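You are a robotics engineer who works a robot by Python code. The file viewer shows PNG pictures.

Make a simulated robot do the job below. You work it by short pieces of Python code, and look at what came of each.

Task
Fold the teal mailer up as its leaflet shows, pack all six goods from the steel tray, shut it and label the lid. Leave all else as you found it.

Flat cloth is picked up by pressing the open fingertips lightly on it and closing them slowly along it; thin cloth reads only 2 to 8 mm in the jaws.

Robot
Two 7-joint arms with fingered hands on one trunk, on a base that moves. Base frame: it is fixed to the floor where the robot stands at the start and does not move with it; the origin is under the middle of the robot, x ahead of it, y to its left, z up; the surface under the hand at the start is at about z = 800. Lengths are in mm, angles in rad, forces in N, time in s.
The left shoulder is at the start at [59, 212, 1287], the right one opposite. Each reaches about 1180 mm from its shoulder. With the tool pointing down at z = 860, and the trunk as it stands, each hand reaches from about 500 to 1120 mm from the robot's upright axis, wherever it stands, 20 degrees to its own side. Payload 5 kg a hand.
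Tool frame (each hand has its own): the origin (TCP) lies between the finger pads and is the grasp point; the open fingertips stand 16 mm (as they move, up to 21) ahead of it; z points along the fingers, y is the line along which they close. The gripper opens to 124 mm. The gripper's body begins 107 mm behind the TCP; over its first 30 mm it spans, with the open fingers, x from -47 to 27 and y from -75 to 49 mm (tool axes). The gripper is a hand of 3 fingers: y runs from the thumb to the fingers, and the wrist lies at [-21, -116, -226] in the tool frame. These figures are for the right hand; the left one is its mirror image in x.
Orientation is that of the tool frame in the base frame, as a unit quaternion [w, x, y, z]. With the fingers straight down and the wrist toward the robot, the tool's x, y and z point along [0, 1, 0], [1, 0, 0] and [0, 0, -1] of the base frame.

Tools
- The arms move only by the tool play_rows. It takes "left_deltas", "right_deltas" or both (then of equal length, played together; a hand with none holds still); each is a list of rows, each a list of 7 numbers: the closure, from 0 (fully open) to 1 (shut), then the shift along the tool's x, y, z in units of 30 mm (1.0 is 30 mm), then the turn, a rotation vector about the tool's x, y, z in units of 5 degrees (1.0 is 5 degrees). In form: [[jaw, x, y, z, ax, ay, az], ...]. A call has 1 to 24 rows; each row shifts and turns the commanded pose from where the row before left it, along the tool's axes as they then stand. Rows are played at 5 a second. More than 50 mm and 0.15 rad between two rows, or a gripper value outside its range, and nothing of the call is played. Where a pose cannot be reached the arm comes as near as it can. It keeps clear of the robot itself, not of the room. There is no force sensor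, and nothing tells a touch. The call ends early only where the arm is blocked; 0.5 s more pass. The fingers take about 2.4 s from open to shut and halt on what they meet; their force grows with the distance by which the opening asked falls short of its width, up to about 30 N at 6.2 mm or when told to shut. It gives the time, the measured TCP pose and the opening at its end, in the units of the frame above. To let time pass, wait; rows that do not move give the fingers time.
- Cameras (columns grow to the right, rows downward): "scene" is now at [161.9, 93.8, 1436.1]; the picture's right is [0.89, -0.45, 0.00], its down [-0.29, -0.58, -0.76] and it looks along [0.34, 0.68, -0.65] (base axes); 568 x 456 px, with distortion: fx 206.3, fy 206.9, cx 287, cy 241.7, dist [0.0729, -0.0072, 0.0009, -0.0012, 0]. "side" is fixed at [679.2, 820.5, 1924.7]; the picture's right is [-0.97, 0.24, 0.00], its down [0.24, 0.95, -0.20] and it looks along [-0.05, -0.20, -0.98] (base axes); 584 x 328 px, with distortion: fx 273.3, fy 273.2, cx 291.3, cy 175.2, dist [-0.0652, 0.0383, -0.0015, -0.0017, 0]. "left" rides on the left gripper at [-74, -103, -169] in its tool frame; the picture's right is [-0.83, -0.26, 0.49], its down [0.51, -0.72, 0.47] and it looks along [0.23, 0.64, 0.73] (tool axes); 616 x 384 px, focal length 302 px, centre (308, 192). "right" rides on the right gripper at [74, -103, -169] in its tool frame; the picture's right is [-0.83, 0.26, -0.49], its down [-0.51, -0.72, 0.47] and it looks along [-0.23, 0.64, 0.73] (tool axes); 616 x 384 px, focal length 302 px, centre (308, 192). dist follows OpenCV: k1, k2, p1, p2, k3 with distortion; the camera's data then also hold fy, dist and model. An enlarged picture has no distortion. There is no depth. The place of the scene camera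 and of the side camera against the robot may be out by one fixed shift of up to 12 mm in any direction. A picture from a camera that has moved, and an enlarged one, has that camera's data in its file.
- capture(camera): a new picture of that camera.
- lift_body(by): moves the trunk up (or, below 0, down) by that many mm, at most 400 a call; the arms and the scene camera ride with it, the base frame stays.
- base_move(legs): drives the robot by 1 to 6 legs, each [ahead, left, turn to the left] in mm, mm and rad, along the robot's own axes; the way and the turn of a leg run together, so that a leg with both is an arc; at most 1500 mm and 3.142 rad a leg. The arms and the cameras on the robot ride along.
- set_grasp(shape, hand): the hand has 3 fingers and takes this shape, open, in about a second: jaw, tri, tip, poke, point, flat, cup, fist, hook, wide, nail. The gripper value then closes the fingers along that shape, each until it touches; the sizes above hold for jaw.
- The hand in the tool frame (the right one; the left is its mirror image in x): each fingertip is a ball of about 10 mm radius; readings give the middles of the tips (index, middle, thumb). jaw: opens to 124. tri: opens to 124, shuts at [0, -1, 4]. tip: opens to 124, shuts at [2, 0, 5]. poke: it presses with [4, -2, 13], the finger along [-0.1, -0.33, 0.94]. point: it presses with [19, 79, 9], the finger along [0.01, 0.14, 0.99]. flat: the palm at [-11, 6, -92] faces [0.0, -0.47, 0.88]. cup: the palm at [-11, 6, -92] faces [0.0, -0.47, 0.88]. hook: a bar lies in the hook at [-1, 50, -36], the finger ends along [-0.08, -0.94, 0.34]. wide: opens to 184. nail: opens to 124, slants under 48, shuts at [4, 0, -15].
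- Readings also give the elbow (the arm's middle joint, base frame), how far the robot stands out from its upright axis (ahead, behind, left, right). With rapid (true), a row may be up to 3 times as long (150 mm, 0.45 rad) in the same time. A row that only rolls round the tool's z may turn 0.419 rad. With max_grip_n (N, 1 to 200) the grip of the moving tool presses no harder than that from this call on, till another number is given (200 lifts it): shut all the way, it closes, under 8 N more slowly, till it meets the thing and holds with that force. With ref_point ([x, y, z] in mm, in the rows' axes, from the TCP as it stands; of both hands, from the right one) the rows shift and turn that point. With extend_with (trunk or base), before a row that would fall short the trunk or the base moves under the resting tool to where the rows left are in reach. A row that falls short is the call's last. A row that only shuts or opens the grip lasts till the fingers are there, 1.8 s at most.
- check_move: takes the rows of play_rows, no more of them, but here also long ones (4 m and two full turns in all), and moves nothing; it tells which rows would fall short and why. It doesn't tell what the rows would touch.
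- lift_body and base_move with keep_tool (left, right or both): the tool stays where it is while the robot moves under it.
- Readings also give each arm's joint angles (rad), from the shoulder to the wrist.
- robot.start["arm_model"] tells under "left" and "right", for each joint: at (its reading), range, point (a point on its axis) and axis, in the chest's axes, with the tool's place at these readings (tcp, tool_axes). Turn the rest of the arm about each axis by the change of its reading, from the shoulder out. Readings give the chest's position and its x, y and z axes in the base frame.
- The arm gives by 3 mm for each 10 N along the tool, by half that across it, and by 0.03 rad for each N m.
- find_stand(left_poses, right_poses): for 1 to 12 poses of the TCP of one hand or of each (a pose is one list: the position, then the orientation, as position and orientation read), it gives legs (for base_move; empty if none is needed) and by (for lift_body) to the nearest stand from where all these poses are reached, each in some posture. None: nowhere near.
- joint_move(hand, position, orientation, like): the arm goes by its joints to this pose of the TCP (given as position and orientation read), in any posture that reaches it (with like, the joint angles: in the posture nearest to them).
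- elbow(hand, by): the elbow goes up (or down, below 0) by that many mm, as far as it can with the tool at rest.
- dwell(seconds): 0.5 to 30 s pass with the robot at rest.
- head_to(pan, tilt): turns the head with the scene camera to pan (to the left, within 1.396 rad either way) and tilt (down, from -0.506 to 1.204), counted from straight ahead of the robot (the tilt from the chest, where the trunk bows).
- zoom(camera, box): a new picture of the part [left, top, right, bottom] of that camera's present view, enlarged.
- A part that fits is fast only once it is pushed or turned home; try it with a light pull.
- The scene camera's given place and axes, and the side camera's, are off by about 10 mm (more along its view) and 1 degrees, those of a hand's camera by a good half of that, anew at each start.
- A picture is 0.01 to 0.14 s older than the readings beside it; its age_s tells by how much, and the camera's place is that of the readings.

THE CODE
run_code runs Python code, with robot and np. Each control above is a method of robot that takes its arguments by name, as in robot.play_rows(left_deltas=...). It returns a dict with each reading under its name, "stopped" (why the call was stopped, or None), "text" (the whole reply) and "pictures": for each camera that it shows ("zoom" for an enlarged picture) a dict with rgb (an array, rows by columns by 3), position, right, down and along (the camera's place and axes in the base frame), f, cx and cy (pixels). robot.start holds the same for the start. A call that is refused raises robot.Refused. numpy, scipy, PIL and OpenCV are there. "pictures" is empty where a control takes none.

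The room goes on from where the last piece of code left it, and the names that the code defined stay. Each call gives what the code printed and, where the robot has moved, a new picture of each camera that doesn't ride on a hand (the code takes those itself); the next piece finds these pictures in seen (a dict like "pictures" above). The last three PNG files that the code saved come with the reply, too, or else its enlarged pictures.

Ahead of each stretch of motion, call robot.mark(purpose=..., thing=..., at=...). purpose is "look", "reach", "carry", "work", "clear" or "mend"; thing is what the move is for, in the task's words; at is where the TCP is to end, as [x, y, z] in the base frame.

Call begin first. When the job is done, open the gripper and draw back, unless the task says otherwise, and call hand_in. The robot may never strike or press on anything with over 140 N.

Request:
begin()

```text
The code runs in /workdir/runs/start0.
clock: 0.0
left_position: [475.5, 632.5, 958.4]
left_orientation: [0.0, 0.707, 0.707, 0.001]
left_width: 123.7
left_shape: jaw
left_fingertips: [[-9.2, 70.8, 4.3], [16.2, 70.4, 4.8], [0.4, -72.3, 2.4]]
left_joint angles: [-0.016, 0.838, 0.782, 2.037, 1.091, -1.396, -0.087]
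left_elbow: [-37.5, 587.8, 1000.7]
right_position: [590.8, 113.5, 968.9]
right_orientation: [0.0, 0.707, 0.707, 0.0]
right_width: 123.7
right_shape: jaw
right_fingertips: [[9.1, 71.2, 4.3], [-16.6, 71.6, 5.0], [0.6, -71.7, 2.3]]
right_joint angles: [0.918, -0.003, -0.768, 2.094, -0.098, -2.005, 0.723]
right_elbow: [319.2, -186.8, 886.0]
trunk travel left (down, up): [-477.0, 87.0]
robot x, y, heading: [2.2, -0.7, 0.001]
stands out: [686.0, 260.0, 721.0, 291.0]
chest position: [41.3, -1.1, 1294.5]
chest axes: [[0.9225, 0.0, -0.3859], [0.0, 1.0, 0.0], [0.3859, 0.0, 0.9225]]
head pan, tilt: [1.105, 0.712]
at 0 s; pictures: scene, side
```

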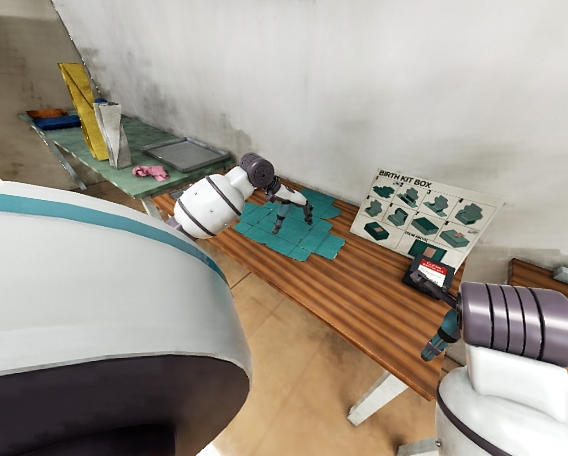

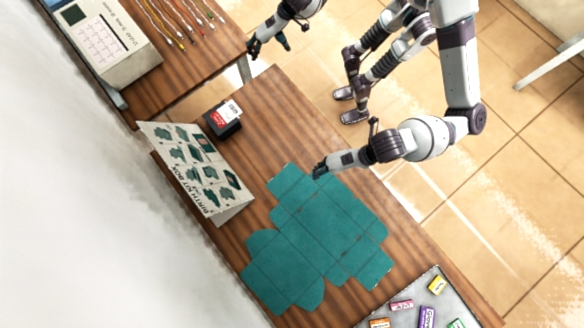

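```python
from PIL import Image
import cv2, os
print(robot.start.keys())
print(robot.start['text'][:1500])
def save(p,name,scale=1):
    im=Image.fromarray(p['rgb'] if isinstance(p,dict) else p)
    if scale!=1: im=im.resize((int(im.width*scale),int(im.height*scale)),Image.LANCZOS)
    im.save(name)
z1=robot.zoom(camera='scene',box=[345,160,510,290])['pictures']['zoom']
print({k:(v if k!='rgb' else v.shape) for k,v in z1.items()})
save(z1,'a.png',2)
z2=robot.zoom(camera='side',box=[220,140,440,328])['pictures']['zoom']
save(z2,'b.png',2)
z3=robot.zoom(camera='side',box=[340,240,500,328])['pictures']['zoom']
save(z3,'c.png',2)
print(robot.start['arm_model'])
```

```text
dict_keys(['stopped', 'text', 'clock', 'left_position', 'left_orientation', 'left_width', 'left_shape', 'left_fingertips', 'left_joint angles', 'left_elbow', 'right_position', 'right_orientation', 'right_width', 'right_shape', 'right_fingertips', 'right_joint angles', 'right_elbow', 'trunk travel left (down, up)', 'robot x, y, heading', 'stands out', 'chest position', 'chest axes', 'head pan, tilt', 'pictures', 'arm_model'])
clock: 0.0
left_position: [475.5, 632.5, 958.4]
left_orientation: [0.0, 0.707, 0.707, 0.001]
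left_width: 123.7
left_shape: jaw
left_fingertips: [[-9.2, 70.8, 4.3], [16.2, 70.4, 4.8], [0.4, -72.3, 2.4]]
left_joint angles: [-0.016, 0.838, 0.782, 2.037, 1.091, -1.396, -0.087]
left_elbow: [-37.5, 587.8, 1000.7]
right_position: [590.8, 113.5, 968.9]
right_orientation: [0.0, 0.707, 0.707, 0.0]
right_width: 123.7
right_shape: jaw
right_fingertips: [[9.1, 71.2, 4.3], [-16.6, 71.6, 5.0], [0.6, -71.7, 2.3]]
right_joint angles: [0.918, -0.003, -0.768, 2.094, -0.098, -2.005, 0.723]
right_elbow: [319.2, -186.8, 886.0]
trunk travel left (down, up): [-477.0, 87.0]
robot x, y, heading: [2.2, -0.7, 0.001]
stands out: [686.0, 260.0, 721.0, 291.0]
chest position: [41.3, -1.1, 1294.5]
chest axes: [[0.9225, 0.0, -0.3859], [0.0, 1.0, 0.0], [0.3859, 0.0, 0.9225]]
head pan, tilt: [1.105, 0.712]
{'position': array([ 161.9,   93.8, 1436.1]), 'right': array([ 0.8931, -0.4499,  0.    ]), 'down': array([-0.2939, -0.5834, -0.7572]), 'along': array([ 0.3407,  0.6762, -0.6532]), 'f': 730.3, 'cx': -188.3, 'cy': 284.1, 'age_s': 0.118, 'rgb': (453, 568, 3)}
{'left': {'at': [-0.01484, 0.83811, 0.78208, 2.03715, 1.09013, -1.39626, -0.08796], 'range': [[-1.15192, 2.96706], [-0.40143, 2.56563], [-2.56563, 2.56563], [0.03491, 2.51327], [-2.86234, 2.86234], [-2.00713, 2.00713], [-3.00197, 3.00197]], 'point': [[20.0, 128.0, 0.0], [20.0, 211.7, 0.0], [18.6, 318.4, -96.0], [41.0, 584.3, -301.5], [143.4, 628.0, -207.4], [337.1, 654.1, 20.6], [384.6, 654.1, -7.2]], 'axis': [[0.0, -1.0, 0.0], [0.9999, 0.0, -0.0148], [0.0099, -0.7434, 0.6688], [0.6968, -0.4745, -0.5378], [-0.6451, -0.0868, -0.7592], [0.0442, -0.9961, 0.0763], [-0.8633, 0.0004, 0.5047]], 'slides': [False, False, False, False, False, False, False], 'tcp': [530.9, 632.6, -142.8], 'tool_axes': [[0.0002, 1.0, -0.0005], [0.9226, 0.0001, 0.3857], [0.3857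, -0.0005, -0.9226]]}, 'right': {'at': [0.91769, -0.00297, -0.76777, 2.09474, -0.09774, -2.00608, 0.72274], 'range': [[-1.15192, 2.96706], [-0.40143, 2.56563], [-2.56563, 2.56563], [0.03491, 2.51327], [-2.86234, 2.86234], [-2.00713, 2.00713], [-3.00197, 3.00197]], 'point': [[20.0, -127.9, 0.0], [20.0, -211.7, 0.0], [134.0, -211.3, -87.2], [415.6, -185.4, -270.1], [445.2, -88.0, -165.7], [439.2, 92.1, 74.5], [486.6, 92.1, 46.7]], 'axis': [[0.0, -1.0, 0.0], [-0.6077, 0.0, -0.7942], [0.7942, 0.003, -0.6077], [0.4238, -0.7195, 0.5503], [-0.0202, 0.5999, 0.7998], [0.3334, -0.7502, 0.571], [0.8632, -0.0007, -0.5049]], 'slides': [False, False, False, False, False, False, False], 'tcp': [632.9, 113.3, -89.0], 'tool_axes': [[0.0007, 1.0, -0.0001], [0.9227, -0.0006, 0.3855], [0.3855, -0.0004, -0.9227]]}}
at 0 s; pictures: a.png, b.png, c.png
```

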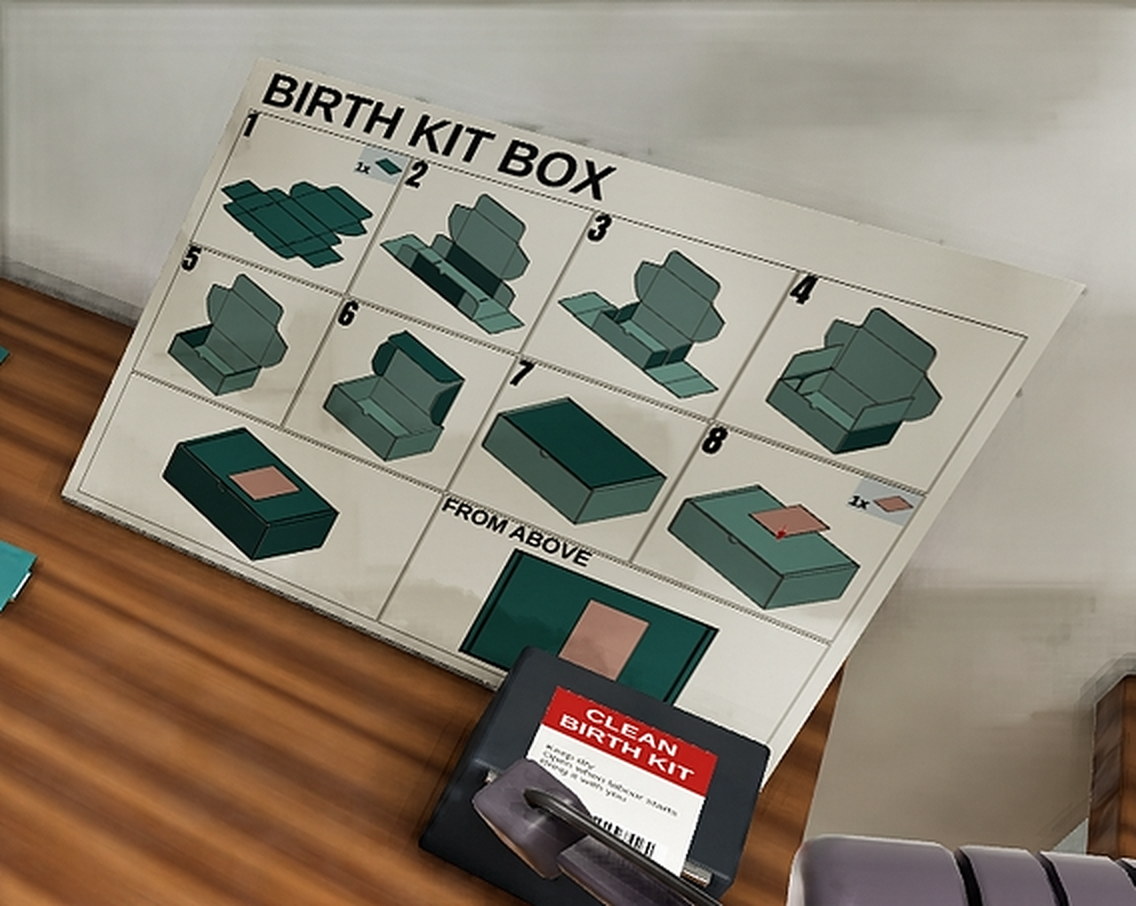

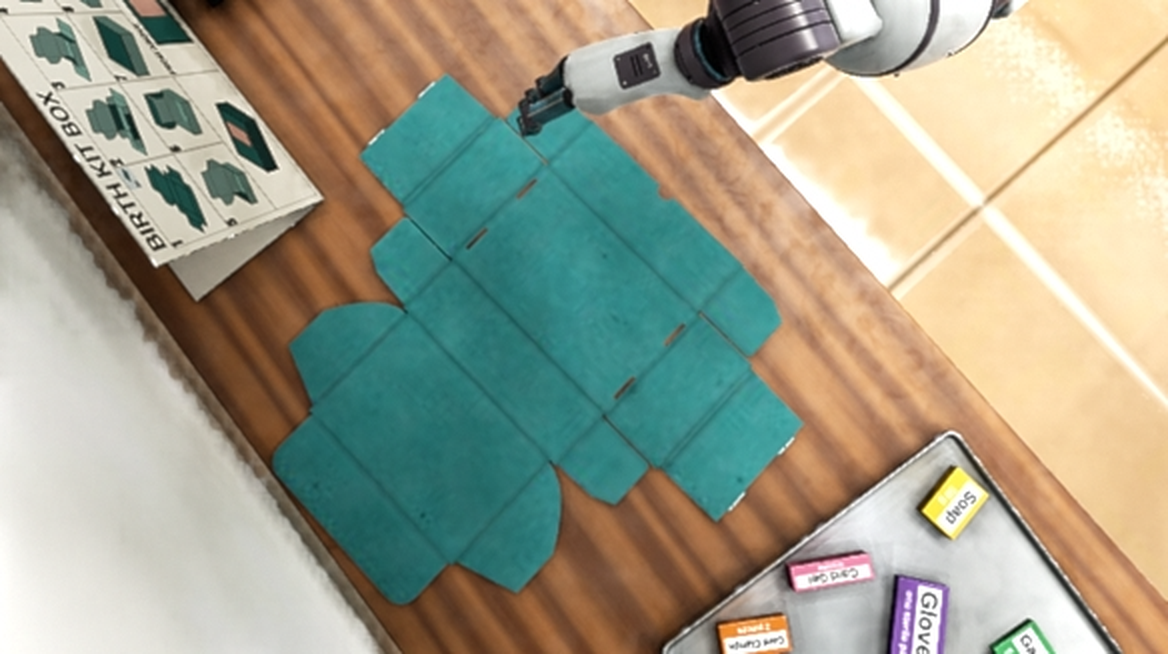

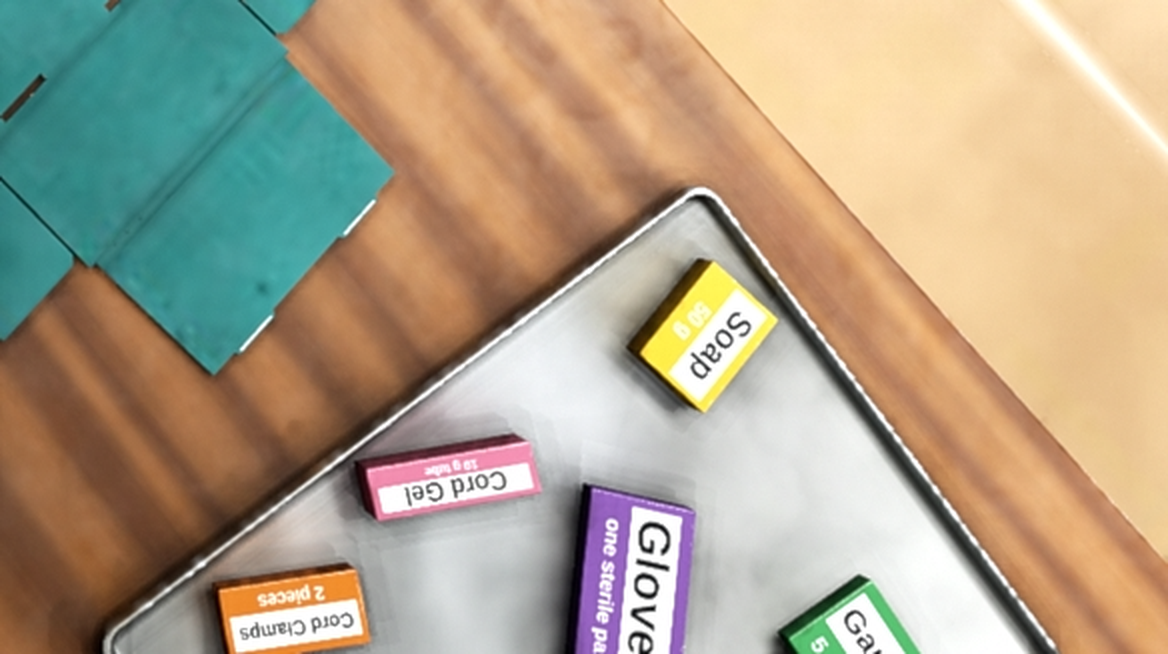

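```python
def zz(cam,box,name=None,scale=2):
    p=robot.zoom(camera=cam,box=box)['pictures']['zoom']
    if name: save(p,name,scale)
    return p
zz('scene',[365,175,425,225],'a.png')
zz('scene',[420,190,490,245],'b.png')
zz('scene',[355,200,425,255],'c.png')
```

```text
at 0 s; pictures: a.png, b.png, c.png
```

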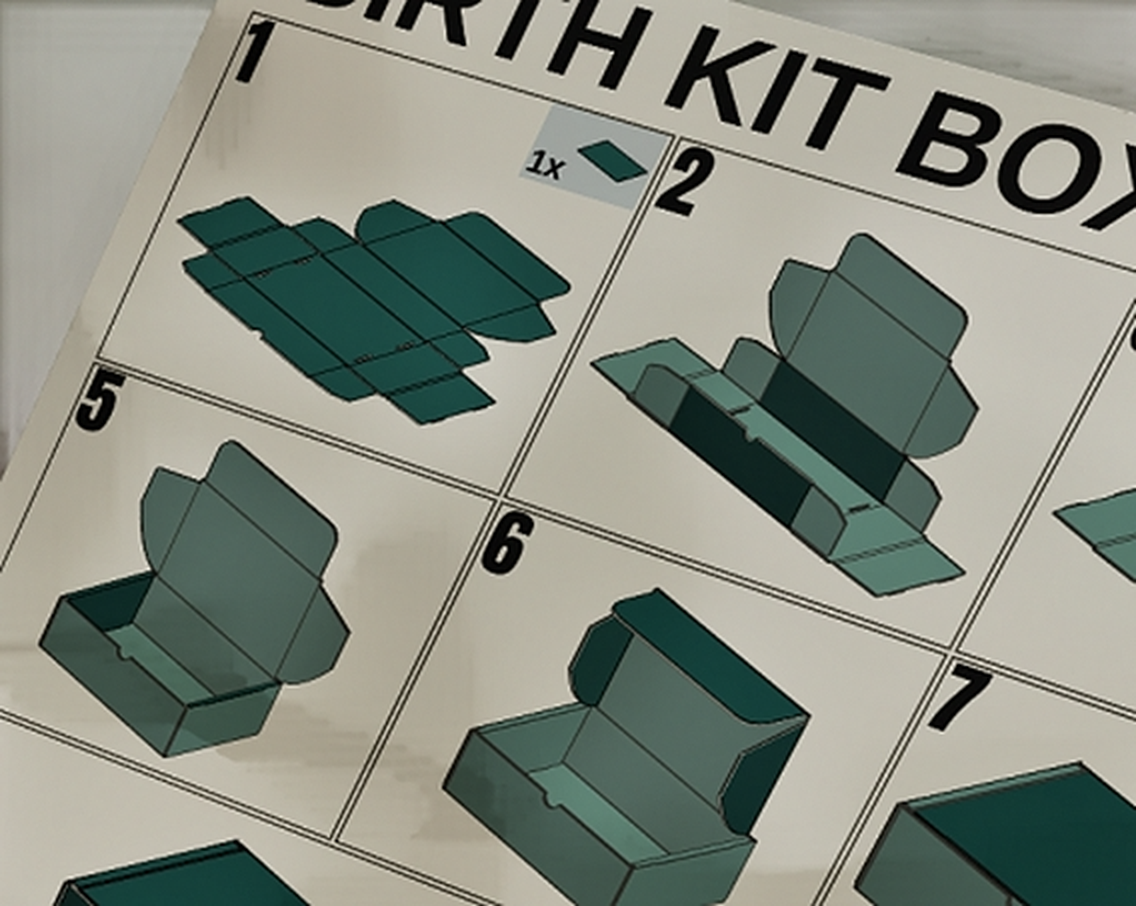

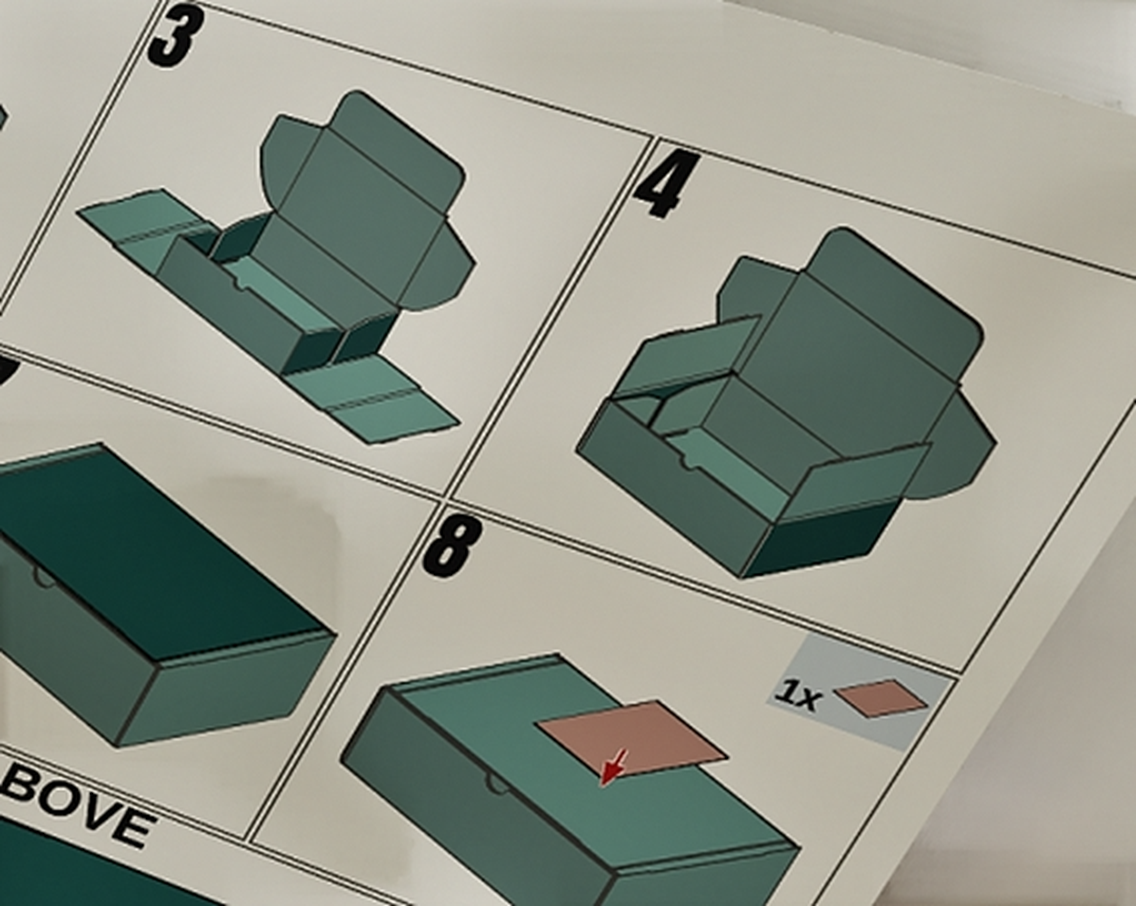

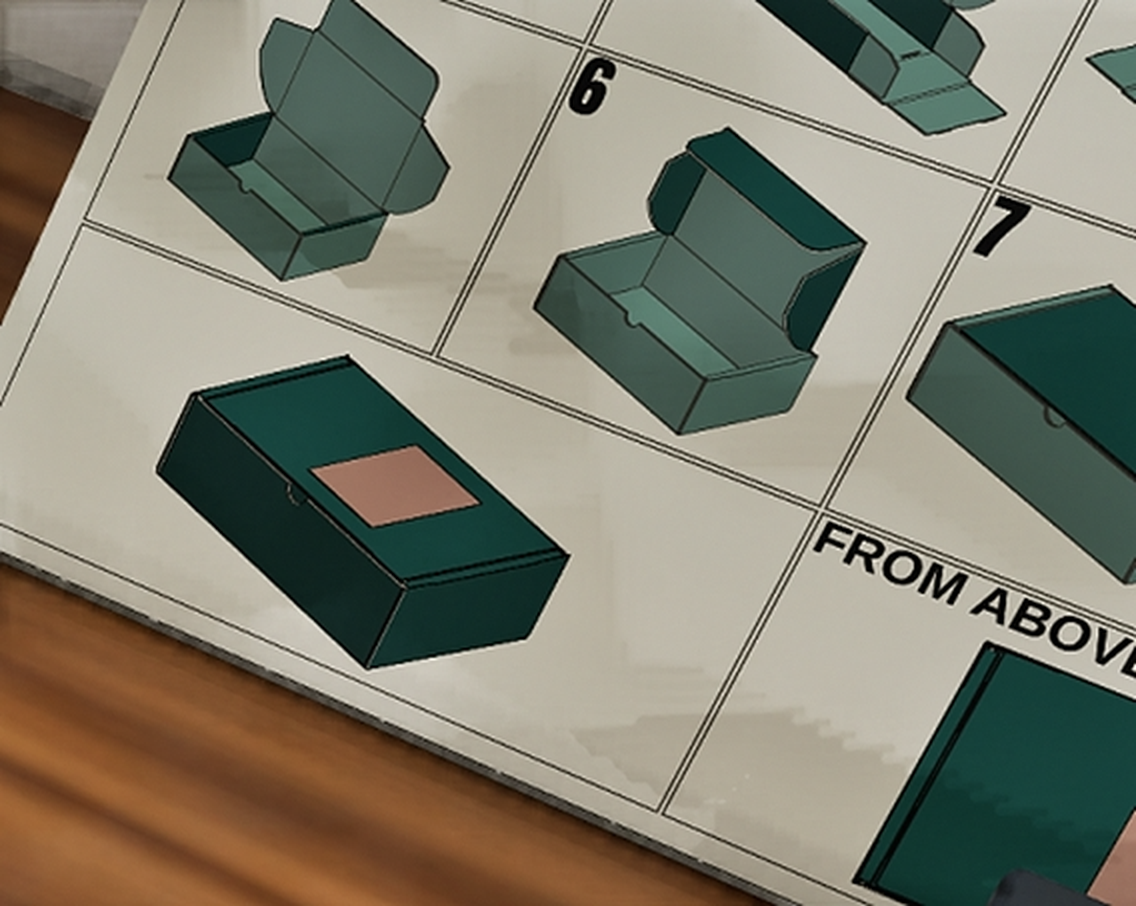

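```python
from scipy.spatial.transform import Rotation as Rot
def proj(p,P):
    P=np.atleast_2d(np.asarray(P,float))-np.asarray(p['position'])
    x=P@np.asarray(p['right']); y=P@np.asarray(p['down']); z=P@np.asarray(p['along'])
    x=x/z; y=y/z
    if p.get('dist') is not None:
        k1,k2,p1,p2,k3=p['dist']; r2=x*x+y*y; rad=1+k1*r2+k2*r2**2+k3*r2**3
        x,y=x*rad+2*p1*x*y+p2*(r2+2*x*x), y*rad+p1*(r2+2*y*y)+2*p2*x*y
    return np.stack([p['f']*x+p['cx'],p.get('fy',p['f'])*y+p['cy']],-1)
def ray(p,u,v):
    if p.get('dist') is not None:
        K=np.array([[p['f'],0,p['cx']],[0,p.get('fy',p['f']),p['cy']],[0,0,1.]])
        x,y=cv2.undistortPoints(np.array([[[u,v]]],float),K,np.array(p['dist'],float))[0,0]
    else:
        x=(u-p['cx'])/p['f']; y=(v-p['cy'])/p['f']
    d=x*np.asarray(p['right'])+y*np.asarray(p['down'])+np.asarray(p['along'])
    return np.asarray(p['position'],float),d/np.linalg.norm(d)
def onz(p,u,v,z=800):
    o,d=ray(p,u,v); return o+d*(z-o[2])/d[2]
def tri(obs):
    A=np.zeros((3,3));b=np.zeros(3)
    rs=[ray(*o) for o in obs]
    for o,d in rs:
        M=np.eye(3)-np.outer(d,d);A+=M;b+=M@o
    X=np.linalg.solve(A,b)
    return X,[float(np.linalg.norm(np.cross(X-o,d))) for o,d in rs]
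def rect(p,org,ex,ey,ur,vr,res=1.0,z=800,grid=50):
    # top view: picture right = ex, picture up = ey
    us=np.arange(ur[0],ur[1],res); vs=np.arange(vr[1],vr[0],-res)
    U,V=np.meshgrid(us,vs)
    P=np.array([org[0],org[1],z])+U[...,None]*np.array([ex[0],ex[1],0])+V[...,None]*np.array([ey[0],ey[1],0])
    q=proj(p,P.reshape(-1,3)).reshape(U.shape+(2,)).astype(np.float32)
    im=cv2.remap(p['rgb'],q[...,0],q[...,1],cv2.INTER_CUBIC)
    im=np.ascontiguousarray(im)
    if grid:
        for u in range(int(np.ceil(ur[0]/grid))*grid,int(ur[1]),grid):
            x=int(round((u-ur[0])/res)); cv2.line(im,(x,0),(x,8),(255,0,0),1); cv2.putText(im,str(u),(x-10,20),0,0.38,(255,0,0),1)
            for v in range(int(np.ceil(vr[0]/grid))*grid,int(vr[1]),grid):
                y=int(round((vr[1]-v)/res)); cv2.drawMarker(im,(x,y),(255,0,0),cv2.MARKER_CROSS,5,1)
        for v in range(int(np.ceil(vr[0]/grid))*grid,int(vr[1]),grid):
            y=int(round((vr[1]-v)/res)); cv2.putText(im,str(v),(2,y+4),0,0.38,(255,0,0),1)
    return im
S0=robot.start['pictures']
print({k:v for k,v in S0['side'].items() if k!='rgb'})
save(rect(S0['side'],(0,0),(0,-1),(1,0),(-1500,300),(-300,1400),res=1.6,grid=100),'a.png')
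save(rect(S0['scene'],(0,0),(0,-1),(1,0),(-1500,300),(-300,1400),res=1.6,grid=100),'b.png')
zs=zz('scene',[220,165,360,275],'c.png')
```

```text
{'position': array([ 679.2,  820.5, 1924.7]), 'right': array([-0.9696,  0.2448,  0.    ]), 'down': array([ 0.2397,  0.9493, -0.2035]), 'along': array([-0.0498, -0.1973, -0.9791]), 'f': 273.3, 'cx': 291.3, 'cy': 175.2, 'fy': 273.2, 'dist': array([-0.0652,  0.0383, -0.0015, -0.0017,  0.    ]), 'model': 'radial', 'age_s': 0.103}
at 0 s; pictures: a.png, b.png, c.png
```

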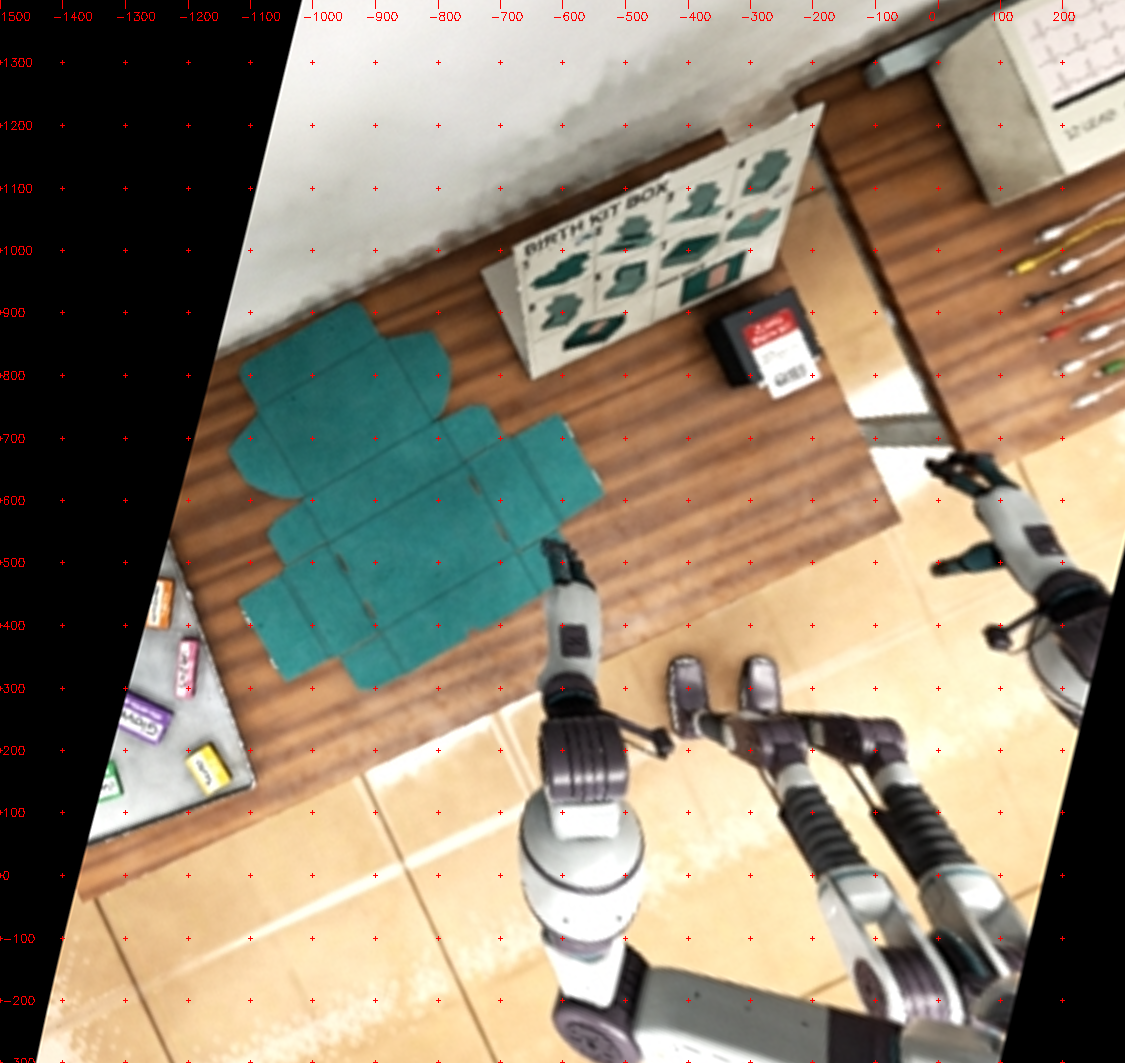

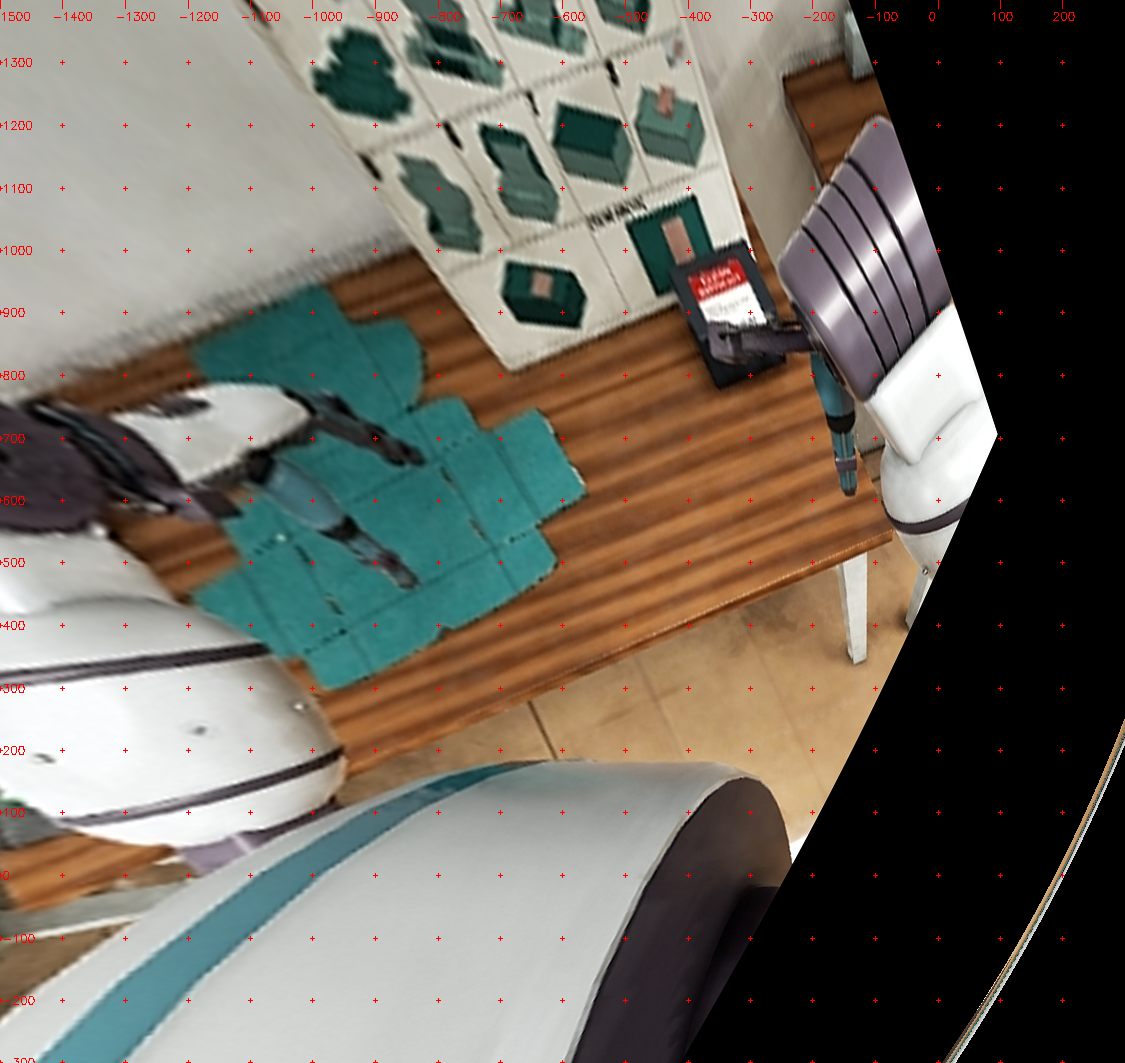

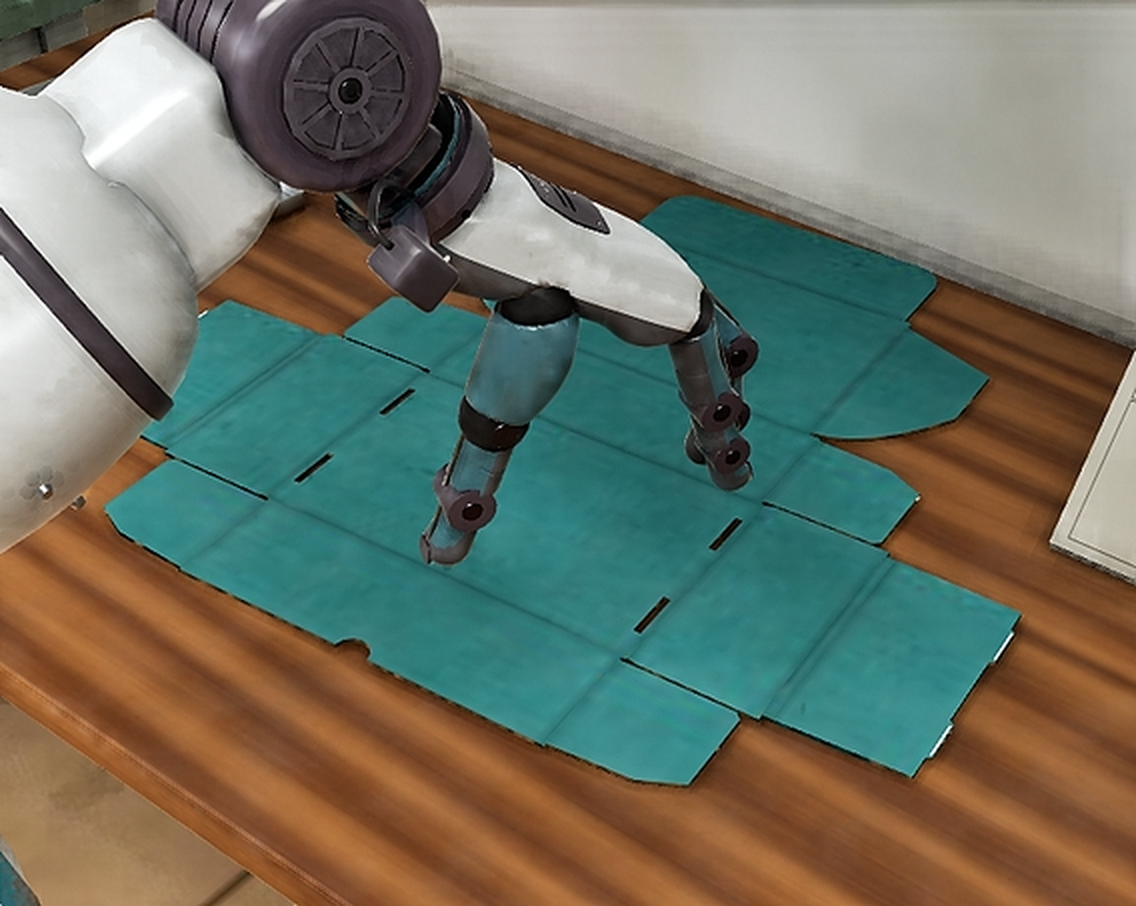

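```python
L0=robot.capture(camera='left')['pictures']['left']; R0=robot.capture(camera='right')['pictures']['right']
print({k:v for k,v in L0.items() if k!='rgb'})
save(L0,'a.png',2); save(R0,'b.png',2)
zd=zz('side',[232,155,400,322],'c.png')
print({k:(v if k!='rgb' else v.shape) for k,v in zd.items()})
```

```text
{'position': array([ 372.5,  559.4, 1125.3]), 'right': array([-0.2617, -0.8304, -0.4918]), 'down': array([-0.7211,  0.507 , -0.4722]), 'along': array([ 0.6415,  0.2311, -0.7315]), 'f': 301.9, 'cx': 308.0, 'cy': 192.0, 'age_s': 0.102}
{'position': array([ 679.2,  820.5, 1924.7]), 'right': array([-0.9696,  0.2448,  0.    ]), 'down': array([ 0.2397,  0.9493, -0.2035]), 'along': array([-0.0498, -0.1973, -0.9791]), 'f': 522.4, 'cx': 242.7, 'cy': 38.7, 'age_s': 0.103, 'rgb': (327, 584, 3)}
at 0 s; pictures: a.png, b.png, c.png
```

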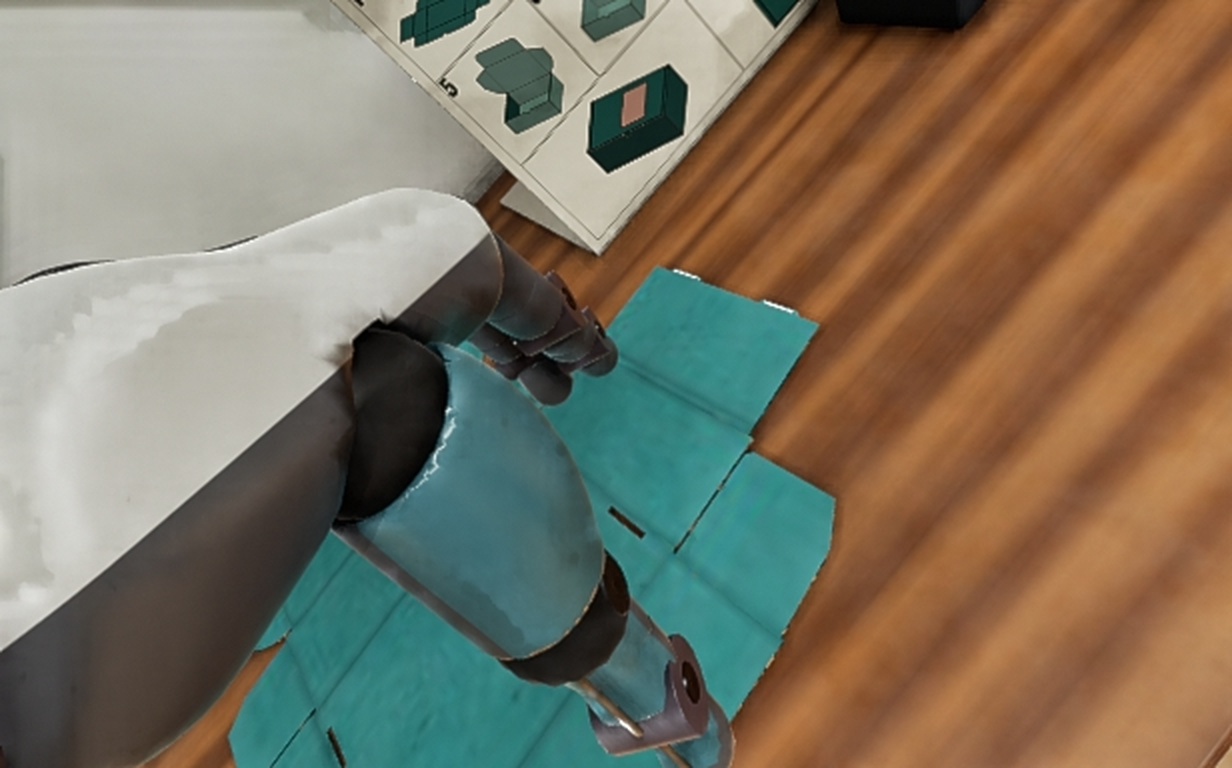

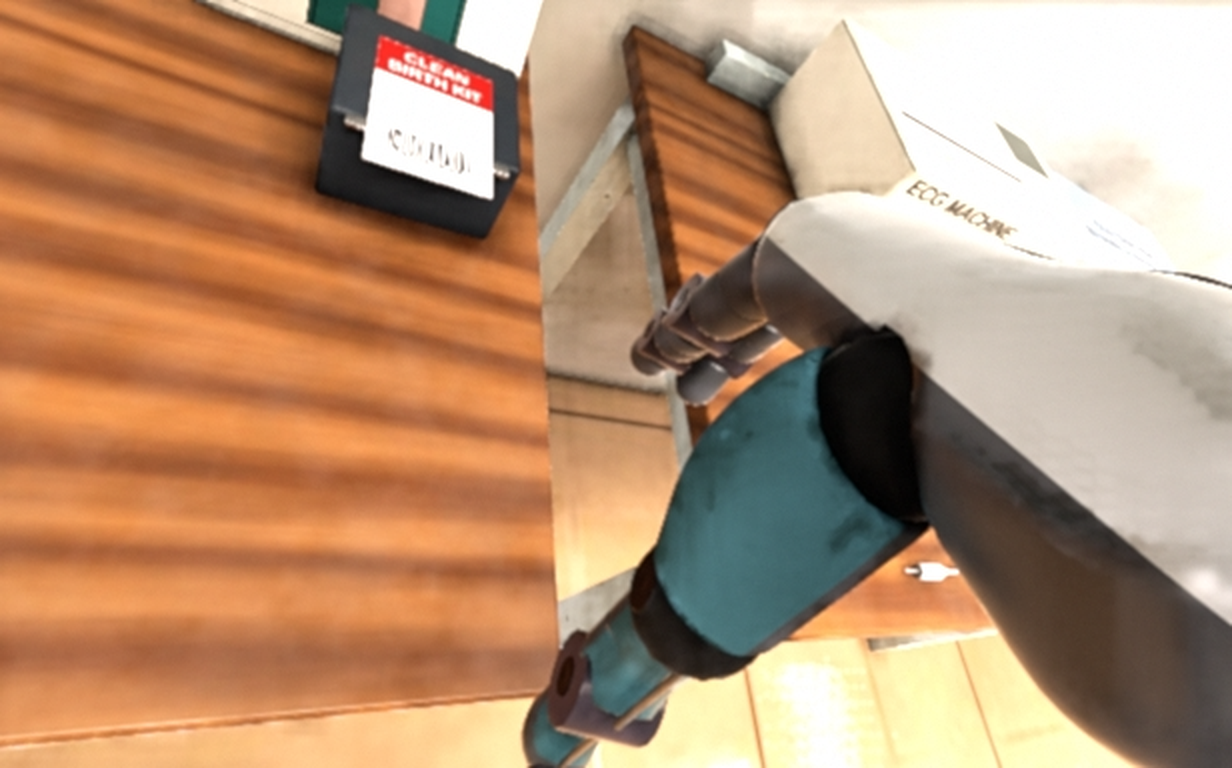

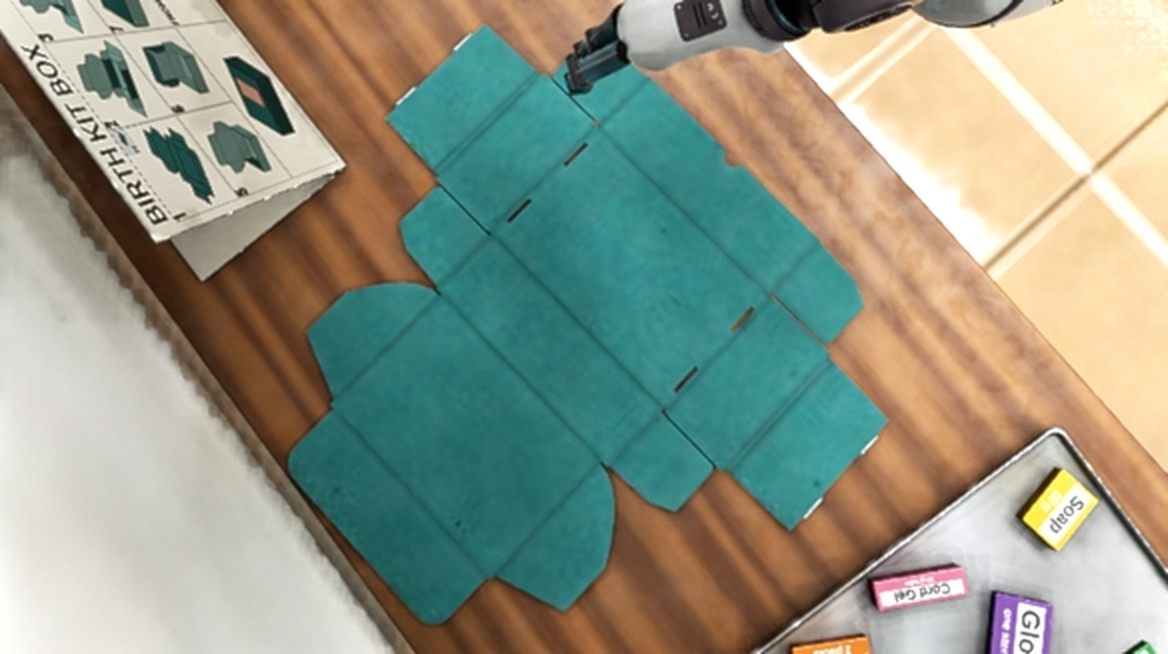

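```python
def h(u,v,s=2): return ((u+0.5)/s-0.5,(v+0.5)/s-0.5)
obs={'Rif':[(zd,484,24),(zs,914,777),(L0,819,325)],
'Rib':[(zd,387,118),(zs,1022,612),(L0,656,267)],
'sRF':[(zd,575,154),(zs,651,615),(L0,626,522)],
'sRB':[(zd,519,210),(zs,725,534)],
'sLF':[(zd,742,319),(zs,313,467)],
'sLB':[(zd,686,379),(zs,397,401),(L0,337,747)],
'Rflap':[(zd,307,331),(zs,989,379)],
'leaf':[(zd,346,166),(zs,1051,546),(L0,599,253)],
'Lif':[(zd,888,423)],'Lib':[(zd,793,530)],'Lflap':[(zd,566,610)]}
np.set_printoptions(precision=1,suppress=True,linewidth=160)
for k,o in obs.items():
    oo=[(p,*h(u,v)) for p,u,v in o]
    print(k,[onz(*x)[:2] for x in oo], tri(oo) if len(oo)>1 else '')
zl=zz('scene',[255,190,335,245],'a.png')
zr=zz('scene',[405,310,470,370],'b.png')
zf=zz('side',[230,0,370,190],'c.png')
```

```text
Rif [array([609.1, 534. ]), array([613. , 558.5]), array([611.6, 522.1])] (array([602.3, 535.2, 818.7]), [8.59572743073703, 9.329783899878473, 11.651326213570798])
Rib [array([737.5, 610.8]), array([749.1, 639.5]), array([742.8, 597.2])] (array([730.6, 609.7, 818.1]), [7.439471948872385, 11.508940026563815, 15.113260168121311])
sRF [array([549. , 699.1]), array([554.6, 734.5]), array([554.3, 687.5])] (array([545.2, 696.9, 820. ]), [7.49874789290277, 14.464768983193968, 16.068041753495816])
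sRB [array([623. , 742.7]), array([633.3, 781.2])] (array([618.9, 748.3, 826.9]), [6.639331481575844, 6.639331481575813])
sLF [array([424.7, 910.1]), array([432. , 962.2])] (array([424.5, 911.3, 832.7]), [8.296081070719673, 8.296081070719634])
sLB [array([498.8, 954. ]), array([ 510.9, 1009.3]), array([508.7, 939.5])] (array([500.7, 950. , 817.9]), [2.0856111914318296, 20.64739700618581, 21.56022386191979])
Rflap [array([869.8, 810.4]), array([889.5, 849.6])] (array([861.3, 813.6, 828.5]), [4.711891250085999, 4.711891250086007])
leaf [array([792.4, 651.1]), array([805. , 681.3]), array([799.3, 636. ])] (array([785.1, 648.8, 817.7]), [7.373874811273773, 12.825868214313031, 16.690466735337644])
Lif [array([ 309.7, 1046.7])] 
Lib [array([ 435.7, 1121.3])] 
Lflap [array([ 677.1, 1137.2])]
at 0 s; pictures: a.png, b.png, c.png
```

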